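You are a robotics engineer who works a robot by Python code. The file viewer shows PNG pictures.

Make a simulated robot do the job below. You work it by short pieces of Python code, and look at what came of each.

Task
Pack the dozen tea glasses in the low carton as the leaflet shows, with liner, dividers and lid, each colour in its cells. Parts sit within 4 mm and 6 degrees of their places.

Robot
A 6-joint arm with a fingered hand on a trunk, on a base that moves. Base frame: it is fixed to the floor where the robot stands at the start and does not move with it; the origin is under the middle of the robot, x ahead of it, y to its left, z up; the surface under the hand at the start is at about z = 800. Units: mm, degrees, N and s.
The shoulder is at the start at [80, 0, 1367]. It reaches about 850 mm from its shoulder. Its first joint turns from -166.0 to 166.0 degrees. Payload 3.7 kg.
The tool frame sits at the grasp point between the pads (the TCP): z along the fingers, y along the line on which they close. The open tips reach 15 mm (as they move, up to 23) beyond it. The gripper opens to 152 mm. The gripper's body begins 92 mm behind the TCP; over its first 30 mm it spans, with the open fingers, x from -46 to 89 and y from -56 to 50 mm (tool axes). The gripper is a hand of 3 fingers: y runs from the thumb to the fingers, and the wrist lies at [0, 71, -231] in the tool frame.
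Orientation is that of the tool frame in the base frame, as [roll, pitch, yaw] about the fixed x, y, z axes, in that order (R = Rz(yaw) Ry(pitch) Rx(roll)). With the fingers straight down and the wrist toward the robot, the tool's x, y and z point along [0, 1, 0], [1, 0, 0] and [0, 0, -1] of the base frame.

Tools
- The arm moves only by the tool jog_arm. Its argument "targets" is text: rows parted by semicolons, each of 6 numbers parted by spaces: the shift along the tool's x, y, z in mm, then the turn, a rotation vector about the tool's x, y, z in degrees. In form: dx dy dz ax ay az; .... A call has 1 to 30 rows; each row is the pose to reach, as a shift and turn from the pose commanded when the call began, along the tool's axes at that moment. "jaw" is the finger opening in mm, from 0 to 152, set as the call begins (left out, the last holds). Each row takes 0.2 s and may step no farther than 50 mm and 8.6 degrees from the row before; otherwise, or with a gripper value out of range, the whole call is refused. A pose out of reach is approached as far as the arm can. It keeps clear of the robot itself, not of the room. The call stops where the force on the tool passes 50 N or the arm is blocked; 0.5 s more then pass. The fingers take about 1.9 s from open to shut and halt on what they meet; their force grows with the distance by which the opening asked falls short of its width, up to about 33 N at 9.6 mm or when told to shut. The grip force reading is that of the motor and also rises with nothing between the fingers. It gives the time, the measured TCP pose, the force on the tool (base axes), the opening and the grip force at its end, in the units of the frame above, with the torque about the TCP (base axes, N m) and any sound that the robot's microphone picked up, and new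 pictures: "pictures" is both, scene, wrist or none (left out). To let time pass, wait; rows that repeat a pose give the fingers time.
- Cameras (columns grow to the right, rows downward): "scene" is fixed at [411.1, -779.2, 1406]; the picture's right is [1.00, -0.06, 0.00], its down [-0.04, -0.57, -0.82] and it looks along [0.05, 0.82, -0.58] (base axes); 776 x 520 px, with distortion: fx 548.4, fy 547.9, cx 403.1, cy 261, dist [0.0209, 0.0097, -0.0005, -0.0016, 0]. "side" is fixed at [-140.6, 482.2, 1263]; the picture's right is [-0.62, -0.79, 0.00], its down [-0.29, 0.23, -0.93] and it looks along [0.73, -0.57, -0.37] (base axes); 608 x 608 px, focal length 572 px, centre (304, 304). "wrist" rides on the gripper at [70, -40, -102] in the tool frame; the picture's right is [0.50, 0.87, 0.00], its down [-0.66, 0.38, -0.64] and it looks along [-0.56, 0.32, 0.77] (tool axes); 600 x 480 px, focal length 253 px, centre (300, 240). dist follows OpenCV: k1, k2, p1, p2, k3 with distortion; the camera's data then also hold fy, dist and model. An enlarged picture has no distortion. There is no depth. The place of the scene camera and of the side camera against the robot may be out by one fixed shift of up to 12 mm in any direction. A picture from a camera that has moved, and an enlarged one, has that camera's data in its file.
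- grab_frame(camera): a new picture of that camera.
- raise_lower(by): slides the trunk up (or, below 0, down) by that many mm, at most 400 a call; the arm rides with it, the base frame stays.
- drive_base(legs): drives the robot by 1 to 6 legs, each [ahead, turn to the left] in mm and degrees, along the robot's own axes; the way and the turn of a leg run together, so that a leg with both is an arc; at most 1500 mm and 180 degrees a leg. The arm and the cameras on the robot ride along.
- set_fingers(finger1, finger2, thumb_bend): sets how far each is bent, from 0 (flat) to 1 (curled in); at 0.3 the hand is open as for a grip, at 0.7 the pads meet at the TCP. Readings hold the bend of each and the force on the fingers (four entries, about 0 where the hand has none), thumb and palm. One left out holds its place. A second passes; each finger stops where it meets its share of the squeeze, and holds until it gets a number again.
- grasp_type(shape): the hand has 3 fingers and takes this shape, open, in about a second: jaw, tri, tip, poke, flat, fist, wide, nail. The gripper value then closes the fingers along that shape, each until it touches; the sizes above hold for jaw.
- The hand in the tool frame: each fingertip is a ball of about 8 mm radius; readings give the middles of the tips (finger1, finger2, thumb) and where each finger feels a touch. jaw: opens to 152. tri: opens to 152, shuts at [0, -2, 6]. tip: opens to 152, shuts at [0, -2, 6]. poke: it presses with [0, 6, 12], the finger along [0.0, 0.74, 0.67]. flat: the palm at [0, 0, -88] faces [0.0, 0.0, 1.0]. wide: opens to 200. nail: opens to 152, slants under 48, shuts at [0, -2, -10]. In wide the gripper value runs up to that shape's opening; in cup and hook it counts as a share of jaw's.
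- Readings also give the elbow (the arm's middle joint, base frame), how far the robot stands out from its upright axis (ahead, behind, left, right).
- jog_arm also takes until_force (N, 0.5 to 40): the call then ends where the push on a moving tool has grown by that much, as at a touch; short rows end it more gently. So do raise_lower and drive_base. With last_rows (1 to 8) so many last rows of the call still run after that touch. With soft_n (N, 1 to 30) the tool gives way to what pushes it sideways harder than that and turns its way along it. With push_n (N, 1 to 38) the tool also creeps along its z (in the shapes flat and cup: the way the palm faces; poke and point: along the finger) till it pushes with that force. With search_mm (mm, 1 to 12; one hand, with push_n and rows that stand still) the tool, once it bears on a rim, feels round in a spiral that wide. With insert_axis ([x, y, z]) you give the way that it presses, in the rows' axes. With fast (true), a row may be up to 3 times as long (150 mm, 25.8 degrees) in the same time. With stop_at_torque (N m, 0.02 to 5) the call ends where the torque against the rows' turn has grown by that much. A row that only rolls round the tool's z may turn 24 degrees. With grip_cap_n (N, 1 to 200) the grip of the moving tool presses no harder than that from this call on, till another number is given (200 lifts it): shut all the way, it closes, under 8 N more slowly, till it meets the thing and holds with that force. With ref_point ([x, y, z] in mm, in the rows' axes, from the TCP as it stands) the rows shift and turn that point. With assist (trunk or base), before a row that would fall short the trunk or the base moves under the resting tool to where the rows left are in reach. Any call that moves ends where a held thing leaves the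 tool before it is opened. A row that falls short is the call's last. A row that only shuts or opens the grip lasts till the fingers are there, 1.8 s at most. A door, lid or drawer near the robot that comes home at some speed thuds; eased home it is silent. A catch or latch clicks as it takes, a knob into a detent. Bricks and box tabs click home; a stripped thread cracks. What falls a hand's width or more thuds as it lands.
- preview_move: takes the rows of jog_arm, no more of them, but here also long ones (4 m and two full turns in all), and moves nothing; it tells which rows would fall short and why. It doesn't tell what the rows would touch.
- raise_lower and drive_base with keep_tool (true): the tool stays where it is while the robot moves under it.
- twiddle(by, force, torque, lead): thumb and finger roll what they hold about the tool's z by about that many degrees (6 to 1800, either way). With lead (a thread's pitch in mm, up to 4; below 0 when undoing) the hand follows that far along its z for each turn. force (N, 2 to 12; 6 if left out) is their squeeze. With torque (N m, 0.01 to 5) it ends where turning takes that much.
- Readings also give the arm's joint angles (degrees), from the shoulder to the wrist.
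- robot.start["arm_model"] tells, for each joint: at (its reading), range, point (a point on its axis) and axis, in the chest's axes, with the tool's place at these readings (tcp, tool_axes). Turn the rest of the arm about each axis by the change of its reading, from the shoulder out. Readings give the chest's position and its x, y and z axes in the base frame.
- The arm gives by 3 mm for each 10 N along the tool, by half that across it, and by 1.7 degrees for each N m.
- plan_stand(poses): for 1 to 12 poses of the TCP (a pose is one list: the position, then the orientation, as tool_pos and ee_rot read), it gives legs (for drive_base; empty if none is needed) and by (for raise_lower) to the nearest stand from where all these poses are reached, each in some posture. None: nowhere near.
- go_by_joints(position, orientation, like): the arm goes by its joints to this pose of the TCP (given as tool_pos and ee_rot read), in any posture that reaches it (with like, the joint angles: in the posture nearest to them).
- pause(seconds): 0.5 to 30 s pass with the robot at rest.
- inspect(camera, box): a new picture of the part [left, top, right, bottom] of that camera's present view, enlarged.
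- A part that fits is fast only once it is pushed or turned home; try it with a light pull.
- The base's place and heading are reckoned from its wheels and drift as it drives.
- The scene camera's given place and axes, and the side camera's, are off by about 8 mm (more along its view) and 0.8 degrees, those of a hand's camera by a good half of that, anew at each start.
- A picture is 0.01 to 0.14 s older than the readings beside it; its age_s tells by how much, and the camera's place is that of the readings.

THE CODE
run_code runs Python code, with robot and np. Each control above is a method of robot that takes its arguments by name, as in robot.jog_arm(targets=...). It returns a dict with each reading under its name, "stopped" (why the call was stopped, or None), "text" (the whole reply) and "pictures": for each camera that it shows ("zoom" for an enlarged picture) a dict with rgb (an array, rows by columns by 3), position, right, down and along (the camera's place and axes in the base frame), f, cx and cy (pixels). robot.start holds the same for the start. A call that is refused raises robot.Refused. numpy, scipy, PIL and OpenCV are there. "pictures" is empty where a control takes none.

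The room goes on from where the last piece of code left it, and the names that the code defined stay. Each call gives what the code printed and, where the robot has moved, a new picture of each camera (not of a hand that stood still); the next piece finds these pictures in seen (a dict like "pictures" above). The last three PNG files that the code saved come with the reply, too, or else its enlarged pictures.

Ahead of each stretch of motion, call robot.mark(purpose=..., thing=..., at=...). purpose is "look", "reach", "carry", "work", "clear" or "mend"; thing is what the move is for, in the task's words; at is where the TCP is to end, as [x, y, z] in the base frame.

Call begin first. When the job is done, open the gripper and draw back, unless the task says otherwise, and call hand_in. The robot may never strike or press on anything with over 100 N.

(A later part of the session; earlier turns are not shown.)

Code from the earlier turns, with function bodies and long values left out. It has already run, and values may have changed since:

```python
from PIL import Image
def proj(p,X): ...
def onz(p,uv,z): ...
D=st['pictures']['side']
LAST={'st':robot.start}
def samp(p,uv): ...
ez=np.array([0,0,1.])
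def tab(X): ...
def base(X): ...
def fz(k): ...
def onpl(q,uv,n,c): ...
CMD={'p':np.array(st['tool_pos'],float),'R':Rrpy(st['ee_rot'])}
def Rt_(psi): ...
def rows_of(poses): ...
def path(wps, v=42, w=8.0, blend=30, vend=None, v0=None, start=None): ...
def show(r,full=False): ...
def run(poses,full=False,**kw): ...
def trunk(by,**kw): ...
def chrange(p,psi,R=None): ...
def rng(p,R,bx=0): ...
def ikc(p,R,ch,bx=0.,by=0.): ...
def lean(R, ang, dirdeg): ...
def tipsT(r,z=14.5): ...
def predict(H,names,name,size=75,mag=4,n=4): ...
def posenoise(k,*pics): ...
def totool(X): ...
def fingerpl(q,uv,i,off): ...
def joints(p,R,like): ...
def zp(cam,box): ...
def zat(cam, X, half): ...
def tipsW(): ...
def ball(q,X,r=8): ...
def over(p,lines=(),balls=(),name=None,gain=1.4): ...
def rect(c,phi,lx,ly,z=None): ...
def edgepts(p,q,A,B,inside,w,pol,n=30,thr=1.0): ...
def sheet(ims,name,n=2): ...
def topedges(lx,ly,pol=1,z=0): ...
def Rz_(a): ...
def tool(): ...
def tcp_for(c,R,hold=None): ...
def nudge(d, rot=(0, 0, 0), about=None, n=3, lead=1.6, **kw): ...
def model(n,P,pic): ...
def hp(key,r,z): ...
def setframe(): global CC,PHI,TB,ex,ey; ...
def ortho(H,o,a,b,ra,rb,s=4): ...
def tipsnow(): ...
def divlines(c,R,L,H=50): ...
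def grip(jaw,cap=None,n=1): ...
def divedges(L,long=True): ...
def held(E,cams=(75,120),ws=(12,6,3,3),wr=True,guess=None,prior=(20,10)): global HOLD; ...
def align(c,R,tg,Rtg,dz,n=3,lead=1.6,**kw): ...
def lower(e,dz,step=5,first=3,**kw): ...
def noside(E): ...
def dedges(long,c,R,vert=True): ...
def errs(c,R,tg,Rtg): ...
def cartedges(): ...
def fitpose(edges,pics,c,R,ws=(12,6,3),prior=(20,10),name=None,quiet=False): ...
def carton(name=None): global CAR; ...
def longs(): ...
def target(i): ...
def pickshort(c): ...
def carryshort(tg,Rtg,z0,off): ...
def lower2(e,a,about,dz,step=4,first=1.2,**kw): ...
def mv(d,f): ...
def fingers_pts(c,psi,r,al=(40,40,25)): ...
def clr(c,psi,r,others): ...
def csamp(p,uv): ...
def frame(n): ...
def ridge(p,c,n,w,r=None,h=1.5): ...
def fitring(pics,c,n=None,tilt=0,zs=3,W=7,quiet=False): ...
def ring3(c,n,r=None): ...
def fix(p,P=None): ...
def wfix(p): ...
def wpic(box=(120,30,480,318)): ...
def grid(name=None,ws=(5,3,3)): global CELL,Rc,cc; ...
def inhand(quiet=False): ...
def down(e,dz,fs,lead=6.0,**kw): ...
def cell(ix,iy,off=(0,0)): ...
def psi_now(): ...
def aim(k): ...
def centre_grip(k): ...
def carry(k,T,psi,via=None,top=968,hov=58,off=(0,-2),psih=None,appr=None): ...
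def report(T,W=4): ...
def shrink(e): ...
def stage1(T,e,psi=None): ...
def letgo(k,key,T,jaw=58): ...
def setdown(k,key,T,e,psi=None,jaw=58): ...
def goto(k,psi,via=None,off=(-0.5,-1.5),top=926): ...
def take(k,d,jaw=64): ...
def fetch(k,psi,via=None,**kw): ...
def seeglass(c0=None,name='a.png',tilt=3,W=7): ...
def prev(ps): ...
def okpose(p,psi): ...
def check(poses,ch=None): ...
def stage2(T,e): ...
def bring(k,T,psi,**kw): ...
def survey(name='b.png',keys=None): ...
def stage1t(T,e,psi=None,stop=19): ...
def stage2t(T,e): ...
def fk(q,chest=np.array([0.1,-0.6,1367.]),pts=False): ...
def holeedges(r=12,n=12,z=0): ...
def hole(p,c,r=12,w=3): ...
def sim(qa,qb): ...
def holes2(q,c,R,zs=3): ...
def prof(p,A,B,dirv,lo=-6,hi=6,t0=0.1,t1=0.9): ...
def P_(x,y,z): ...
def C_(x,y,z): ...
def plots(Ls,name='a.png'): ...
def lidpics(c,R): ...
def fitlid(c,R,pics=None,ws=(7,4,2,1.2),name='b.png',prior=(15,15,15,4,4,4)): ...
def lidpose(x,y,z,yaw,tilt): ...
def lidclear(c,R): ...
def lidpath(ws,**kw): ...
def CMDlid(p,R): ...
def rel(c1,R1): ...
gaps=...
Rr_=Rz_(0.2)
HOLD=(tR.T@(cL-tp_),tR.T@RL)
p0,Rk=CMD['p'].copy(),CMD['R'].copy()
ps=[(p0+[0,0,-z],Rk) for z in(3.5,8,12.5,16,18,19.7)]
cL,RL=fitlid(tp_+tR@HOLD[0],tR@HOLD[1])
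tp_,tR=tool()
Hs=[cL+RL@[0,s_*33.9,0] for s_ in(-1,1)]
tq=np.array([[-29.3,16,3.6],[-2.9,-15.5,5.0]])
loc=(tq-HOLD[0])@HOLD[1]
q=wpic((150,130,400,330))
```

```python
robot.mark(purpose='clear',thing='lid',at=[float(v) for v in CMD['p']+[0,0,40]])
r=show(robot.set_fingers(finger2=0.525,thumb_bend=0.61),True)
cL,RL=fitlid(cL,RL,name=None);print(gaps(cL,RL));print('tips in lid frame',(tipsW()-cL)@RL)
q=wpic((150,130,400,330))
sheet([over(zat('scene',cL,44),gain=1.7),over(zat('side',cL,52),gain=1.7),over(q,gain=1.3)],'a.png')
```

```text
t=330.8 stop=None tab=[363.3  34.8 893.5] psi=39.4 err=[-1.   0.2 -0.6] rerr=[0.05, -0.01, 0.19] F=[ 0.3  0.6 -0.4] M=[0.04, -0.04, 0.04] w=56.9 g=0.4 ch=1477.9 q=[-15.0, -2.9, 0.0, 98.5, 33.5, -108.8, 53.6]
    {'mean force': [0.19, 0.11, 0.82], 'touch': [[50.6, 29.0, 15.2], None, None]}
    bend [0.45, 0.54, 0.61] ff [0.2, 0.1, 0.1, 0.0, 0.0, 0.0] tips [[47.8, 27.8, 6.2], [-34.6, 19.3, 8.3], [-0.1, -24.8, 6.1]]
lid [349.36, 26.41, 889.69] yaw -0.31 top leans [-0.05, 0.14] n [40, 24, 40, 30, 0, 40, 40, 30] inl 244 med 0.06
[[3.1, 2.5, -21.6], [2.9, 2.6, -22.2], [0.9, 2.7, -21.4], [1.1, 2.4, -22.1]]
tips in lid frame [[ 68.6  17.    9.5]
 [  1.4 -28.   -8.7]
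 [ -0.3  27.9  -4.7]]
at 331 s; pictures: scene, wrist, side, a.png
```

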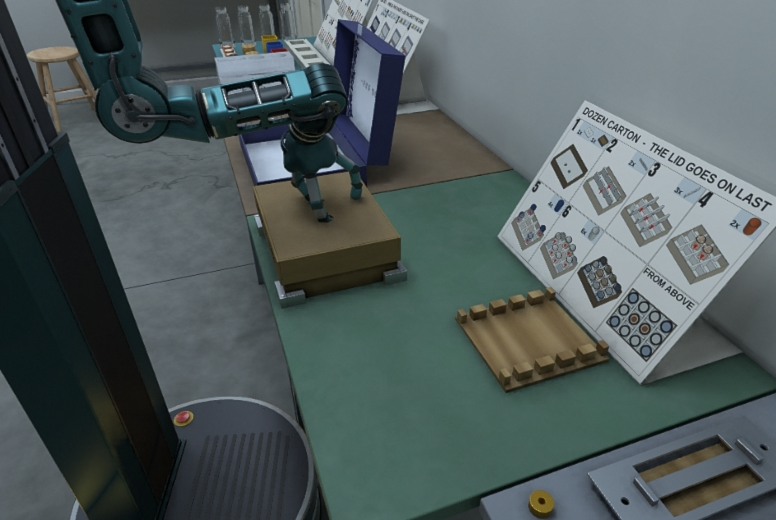

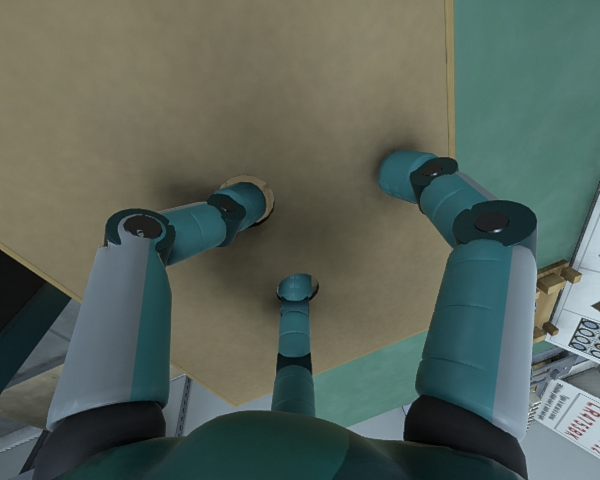

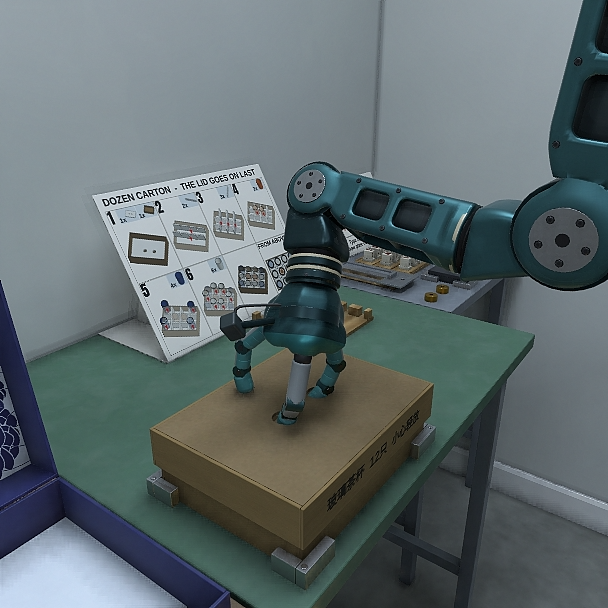

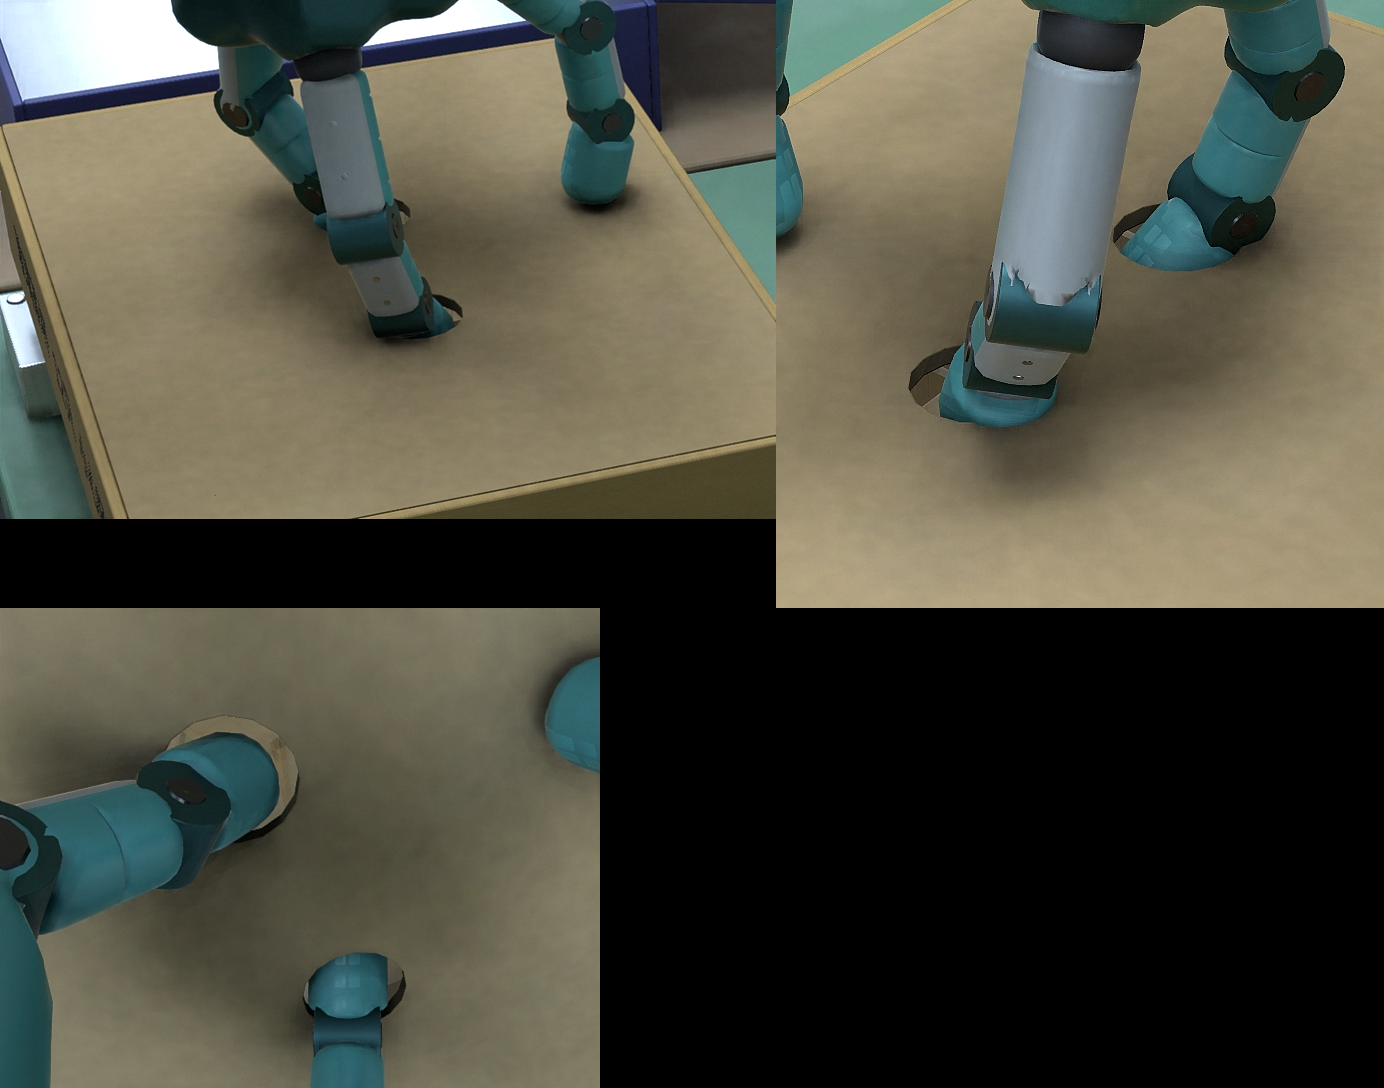

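```python
p0=CMD['p'].copy()
ps=[(p0+base([-dx,0,z]),Rk) for dx,z in((0,2.5),(0.4,6),(1,11),(1.5,17),(1.5,22))]
if check(ps):
    r=run(ps,full=True,until_force=2.5);CMD['R']=Rk
    cL,RL=fitlid(cL,RL);print(gaps(cL,RL));print('tips in lid frame',(tipsW()-cL)@RL)
```

```text
rows 5 bad [] jump [] [[99, -109, 54, 1135], [100, -110, 55, 1135], [101, -111, 55, 1135], [103, -112, 56, 1135], [104, -113, 57, 1135]] [104, -113, 57, 1135]
min q2 -3.0 
t=332.2 stop=None tab=[360.   35.1 917.4] psi=39.4 err=[-2.7  0.5  1.3] rerr=[0.24, -0.24, 0.19] F=[0.6 0.1 0.3] M=[-0.02, -0.03, -0.01] w=57.0 g=0.0 ch=1478.0 q=[-15.1, -3.4, 0.0, 104.1, 34.7, -113.0, 56.7]
    {"joints allow a turn about the tool's z of": [110.0, 0.0]}
    bend [0.45, 0.52, 0.61] ff [0.1, 0.1, 0.1, 0.1, 0.1, 0.0] tips [[48.0, 28.2, 7.1], [-36.6, 21.0, 6.5], [-0.1, -24.8, 6.1]]
lid [349.29, 26.32, 889.68] yaw -0.31 top leans [-0.05, 0.13] n [40, 28, 40, 33, 0, 40, 40, 33] inl 253 med 0.045
[[3.2, 2.5, -21.6], [2.9, 2.6, -22.2], [0.8, 2.7, -21.4], [1.1, 2.4, -22.0]]
tips in lid frame [[ 66.   17.1  32.8]
 [ -2.6 -30.3  16.6]
 [ -3.4  28.2  19.2]]
at 332 s; pictures: scene, wrist, side, b.png
```

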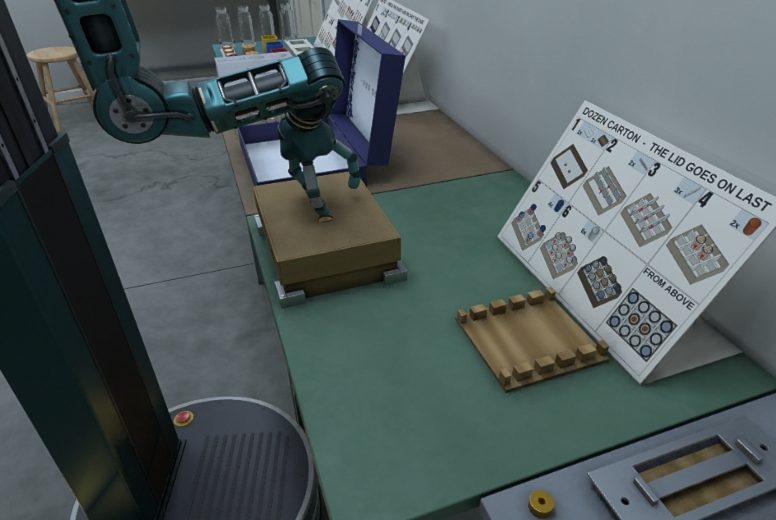

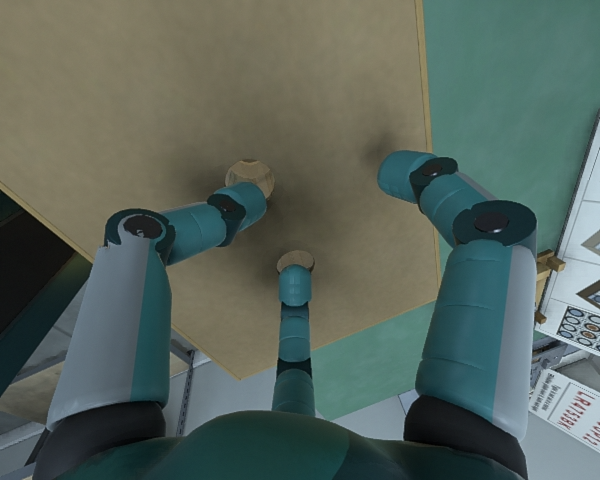

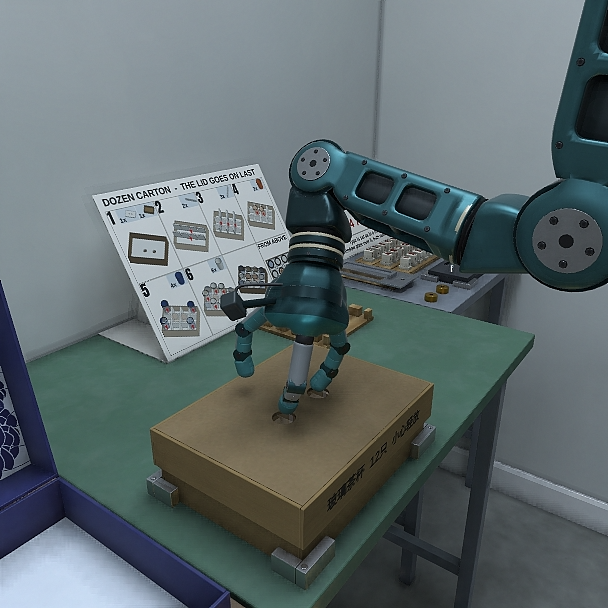

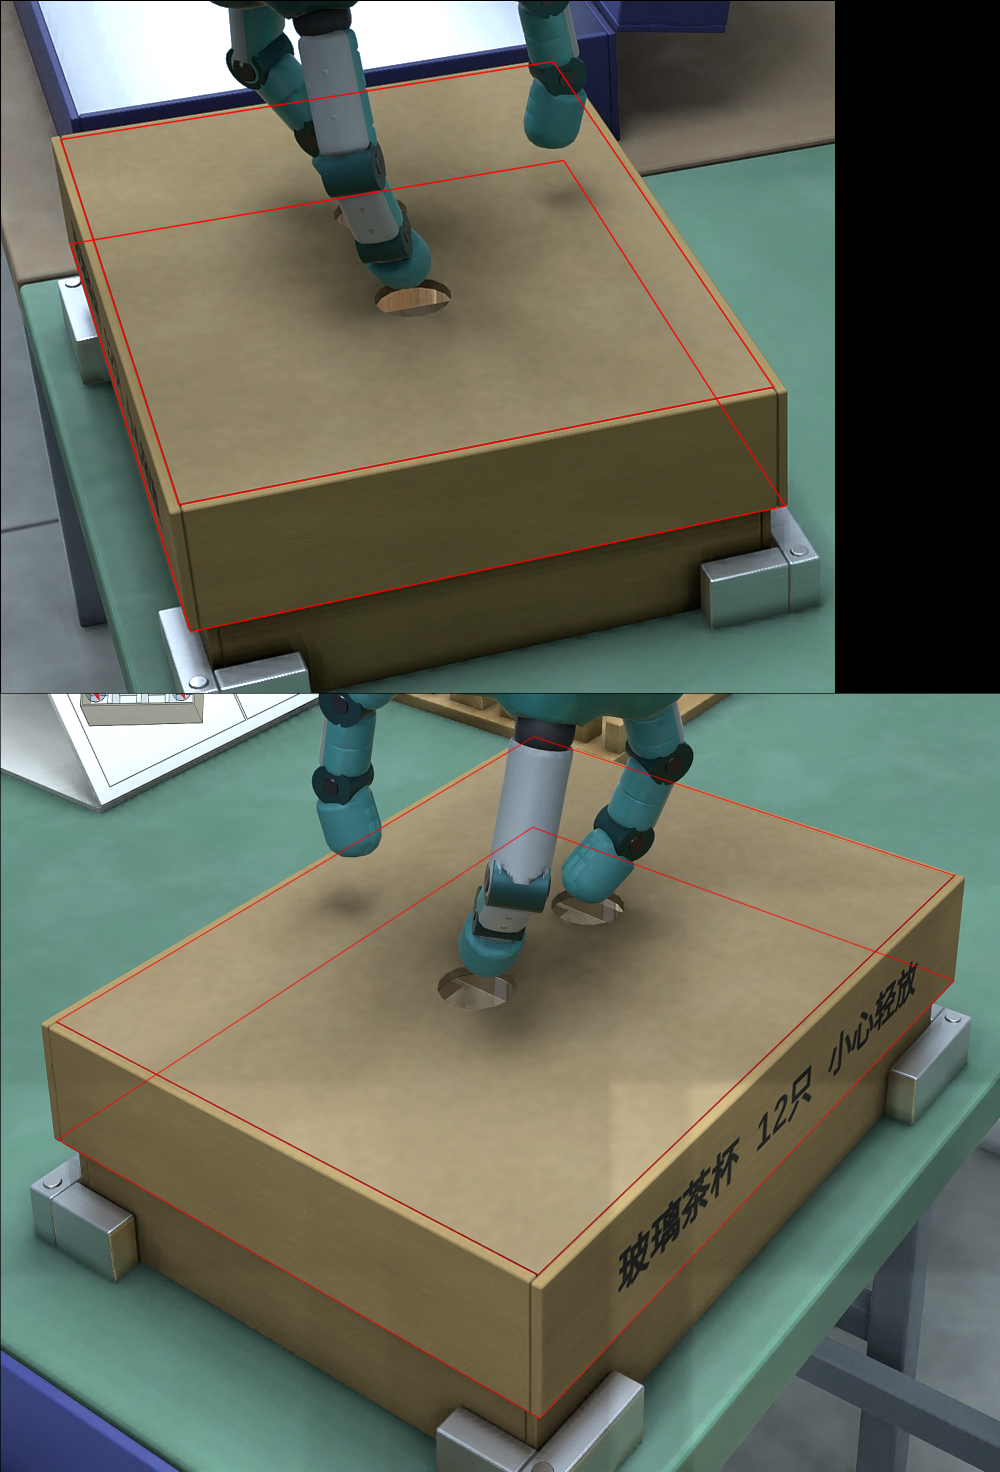

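```python
p0=CMD['p'].copy()
wp=[(p0+base([8,-4,22]),Rz_(-14)@Rk),(base([410,-20,1000]),lean(Rt_(-12),10,180)),(base([440,-60,1050]),lean(Rt_(-40),6,180))]
ps=path(wp,v=36,w=7,blend=20,vend=8,v0=10)
if check(ps):
    robot.mark(purpose='clear',thing='lid',at=[float(v) for v in ps[-1][0]])
    r=run(ps,full=True,jaw=84)
    cL,RL=fitlid(cL,RL);print(gaps(cL,RL))
    # plate thickness from the lower edge of the holes
    pz=zat('side',cL,25);q=fix(pz);v=(cL-q['position'])*[1,1,0];v/=np.linalg.norm(v)
    for s_ in(-1,1):
        X=cL+RL@[0,s_*33.9,0]+v*13-np.outer(np.arange(-2,8,0.25),ez);print(np.round(csamp(pz,proj(q,X)).mean(-1)).astype(int).tolist())
    Image.fromarray(over(pz,gain=1.7)).save('a.png')
```

```text
rows 13 bad [] jump [] [[105, -112, 61, 1135], [110, -109, 74, 1135], [113, -107, 85, 1136], [115, -105, 96, 1136], [118, -102, 108, 1138], [119, -101, 121, 1141], [120, -100, 128, 1144]] [120, -100, 128, 1144]
min q2 -3.6 
t=335.4 stop=None tab=[ 437.9  -59.  1050.4] psi=-39.8 err=[-2.1  1.   0.4] rerr=[0.1, -0.09, 0.32] F=[-0.   0.2 -0.9] M=[-0.02, 0.01, 0.0] w=84.1 g=0.0 ch=1478.0 q=[1.2, 7.0, 0.0, 120.3, 39.0, -100.4, 127.4]
    {"joints allow a turn about the tool's z of": [40.0, -20.0]}
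    bend [0.48, 0.48, 0.48] ff [0.1, 0.0, 0.0, 0.0, 0.0, 0.1] tips [[43.6, 25.6, 6.6], [-43.1, 25.0, 6.2], [0.3, -50.4, 6.2]]
lid [349.3, 26.32, 889.68] yaw -0.31 top leans [-0.05, 0.13] n [40, 38, 40, 40, 2, 40, 40, 40] inl 279 med 0.069
[[3.2, 2.5, -21.6], [2.9, 2.6, -22.2], [0.8, 2.8, -21.4], [1.1, 2.3, -22.0]]
[81, 81, 80, 81, 81, 82, 83, 81, 73, 59, 48, 47, 48, 47, 47, 47, 47, 48, 48, 48, 48, 48, 45, 32, 36, 42, 42, 44, 45, 42, 38, 39, 39, 40, 40, 40, 40, 40, 40, 40]
[89, 90, 90, 89, 89, 90, 90, 79, 62, 48, 47, 46, 47, 47, 46, 46, 47, 47, 46, 47, 48, 46, 35, 31, 38, 38, 38, 39, 39, 39, 39, 40, 40, 40, 40, 41, 41, 41, 41, 40]
at 335 s; pictures: scene, wrist, side, b.png, a.png
```

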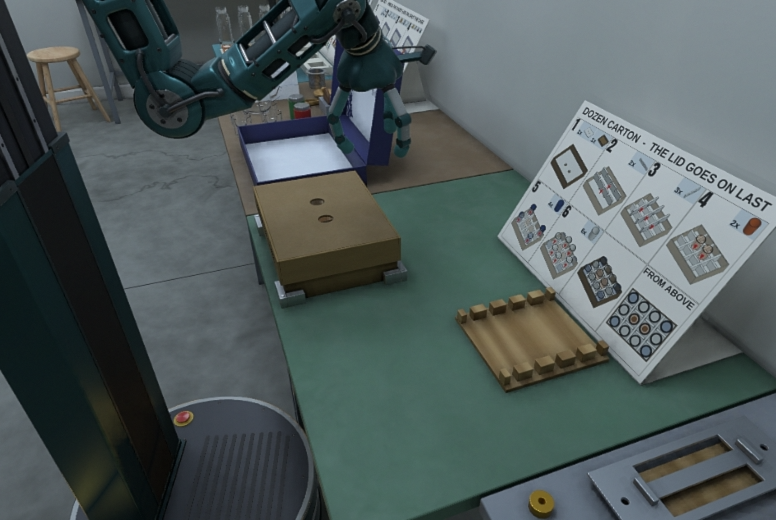

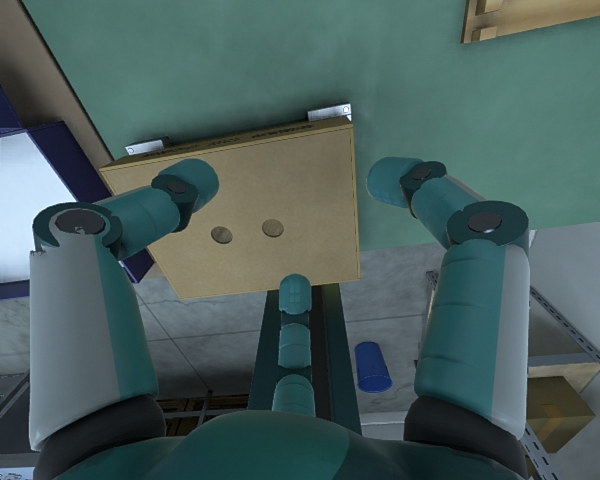

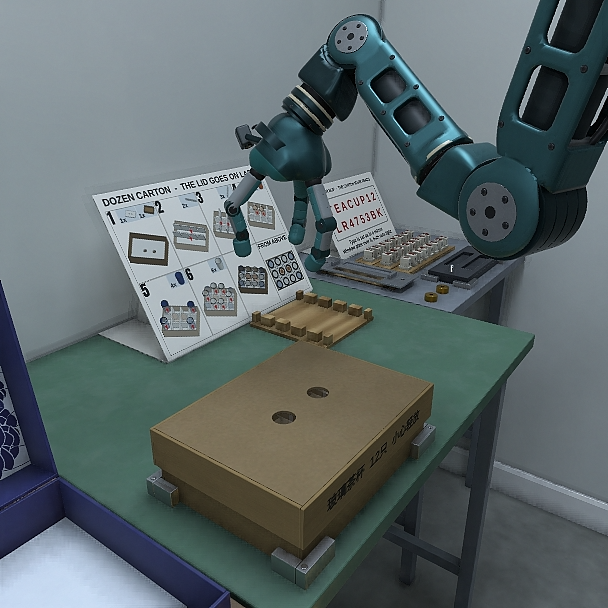

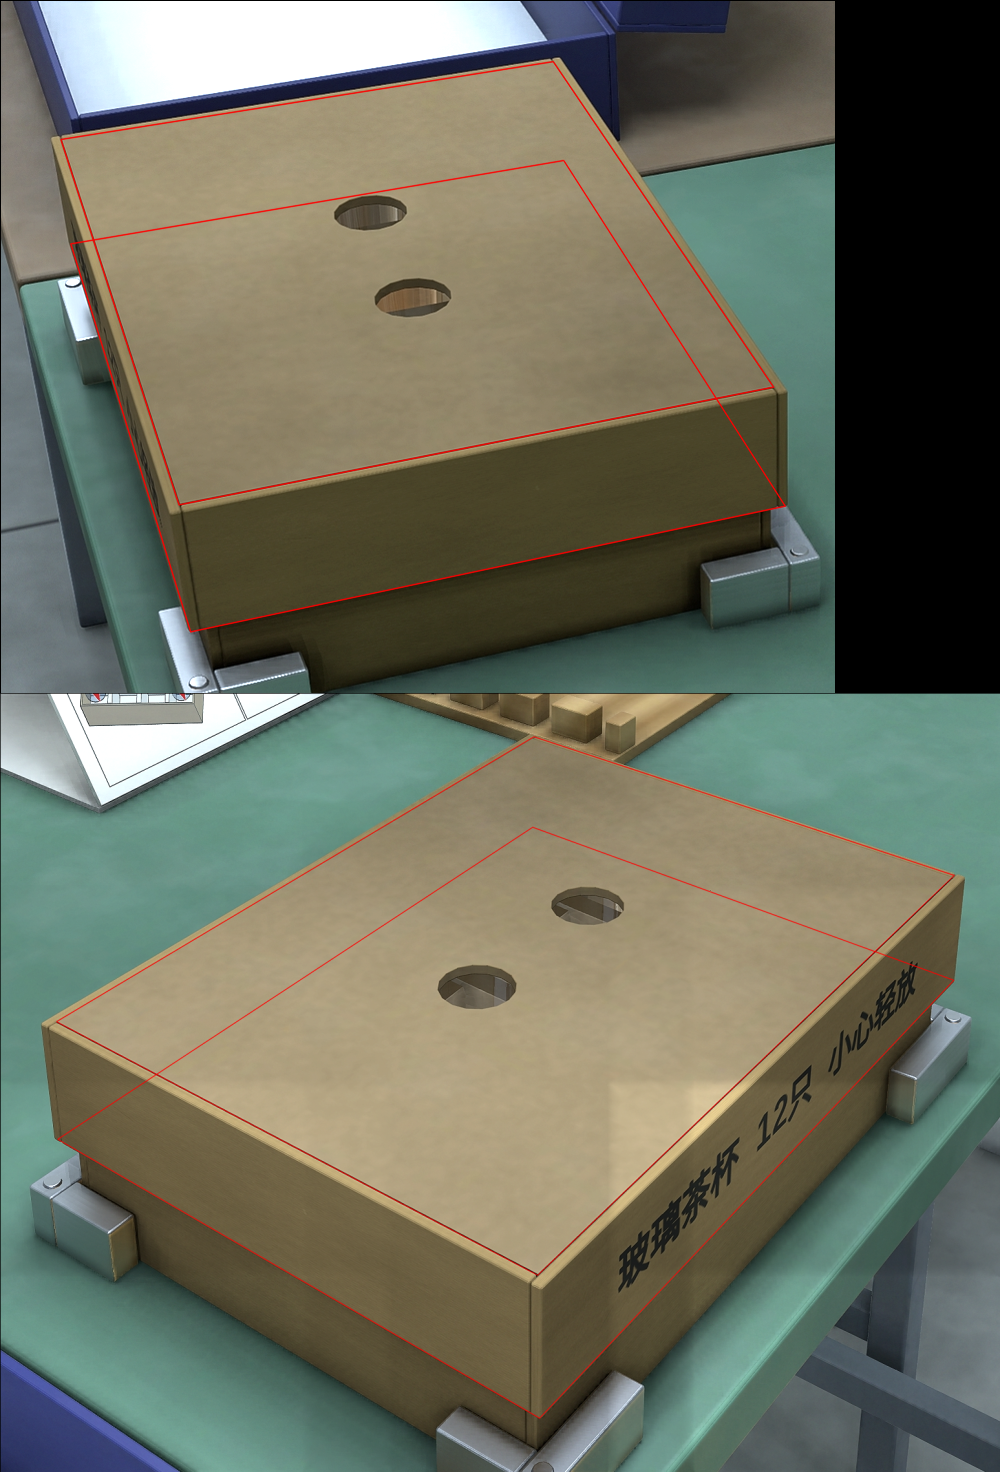

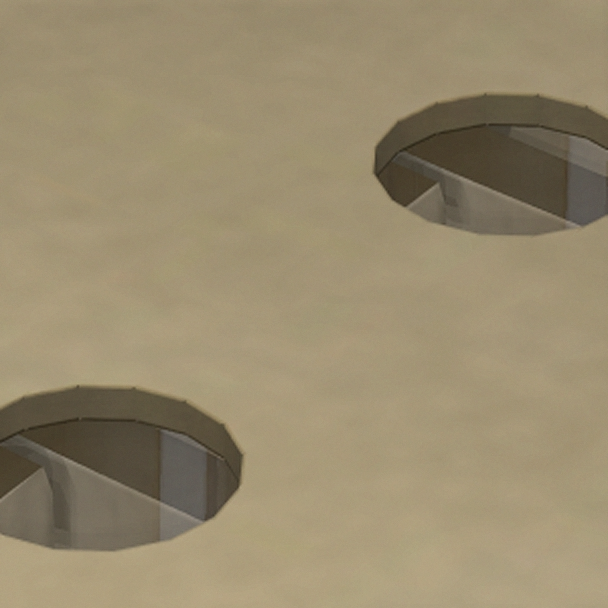

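```python
Image.fromarray(zp('wrist',[310,315,435,415])['rgb']).save('a.png')
n_=robot.grab_frame(camera='scene')['pictures']['scene']['rgb'];m_=robot.grab_frame(camera='side')['pictures']['side']['rgb']
s0=robot.start['pictures']['scene']['rgb'];d0=robot.start['pictures']['side']['rgb'] if 'side' in robot.start['pictures'] else D['rgb']
sheet([s0,(np.abs(n_.astype(int)-s0)*3).clip(0,255).astype(np.uint8),d0,(np.abs(m_.astype(int)-d0)*3).clip(0,255).astype(np.uint8)],'b.png')
q=wfix(zp('wrist',[0,0,600,480]));print(tab(onz(q,(368,348),0)),tab(onz(q,(378,352),0)))
```

```text
[-1363.   -271.3     0. ] [-1428.5  -347.7     0. ]
at 335 s; pictures: a.png, b.png
```

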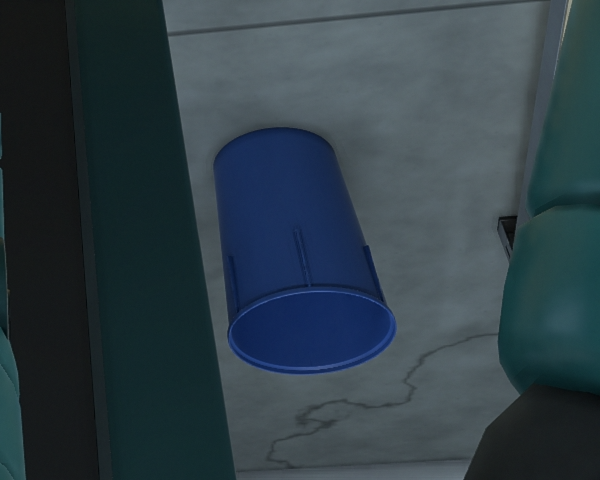

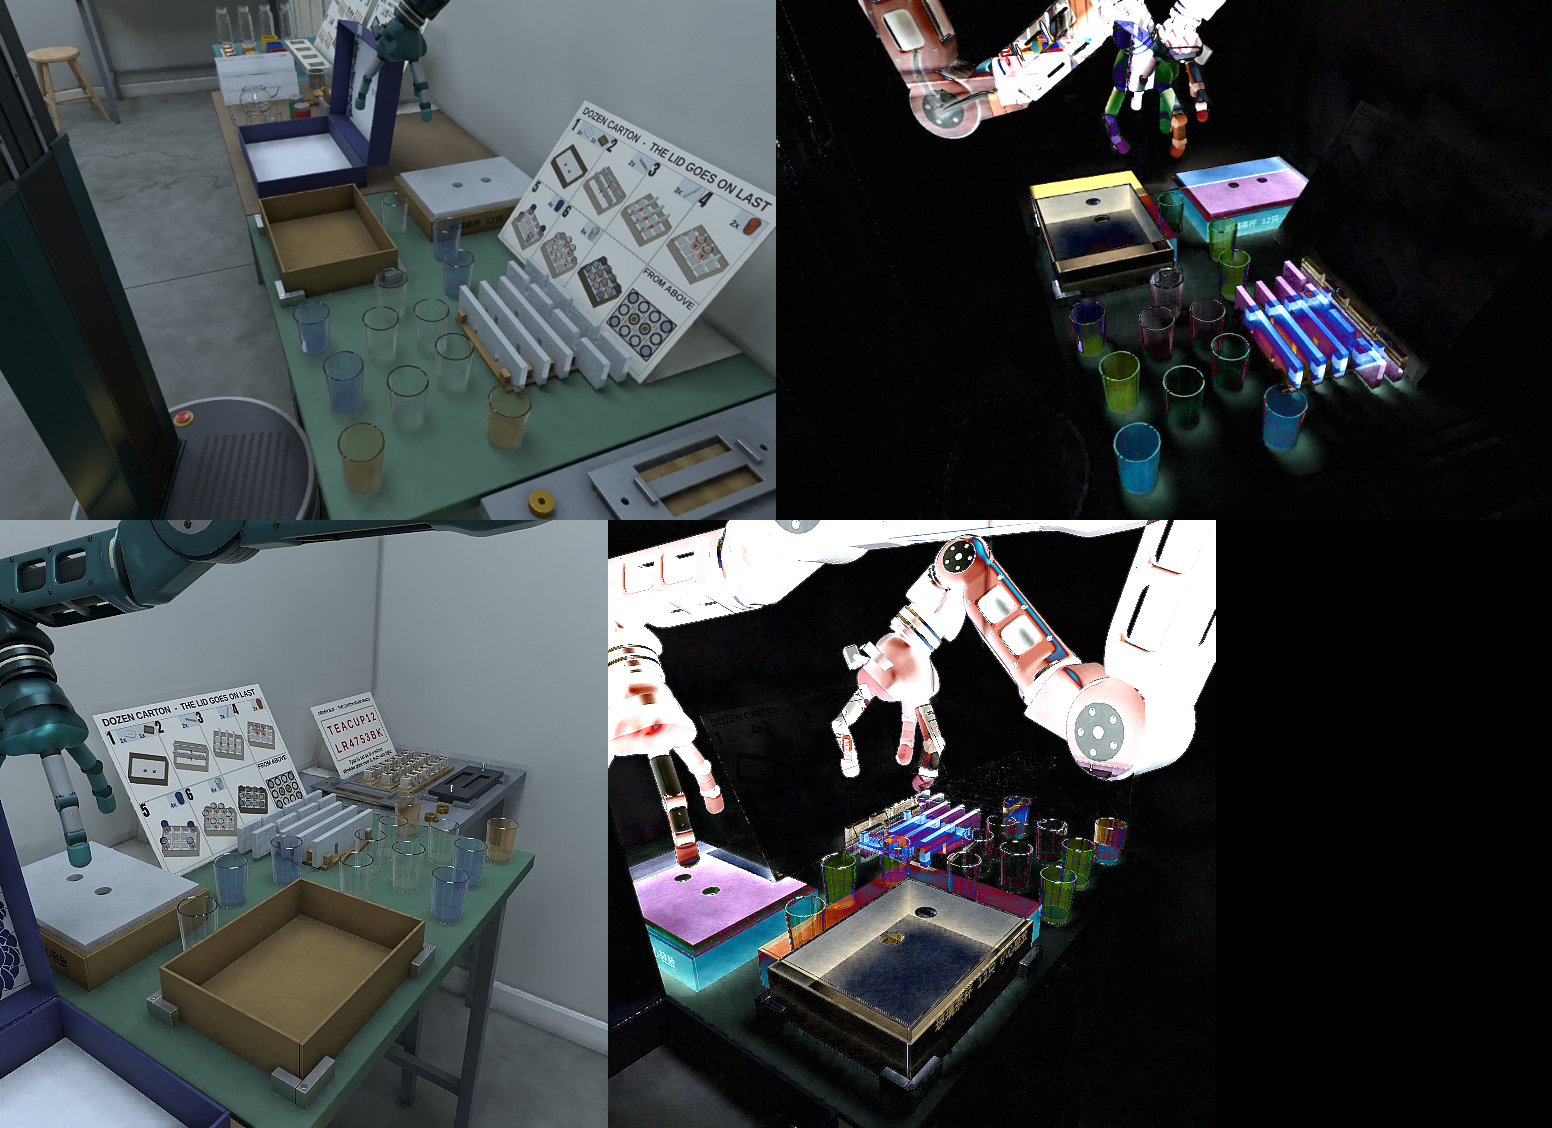

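Request:
hand_in()

```text
Handed in.
```

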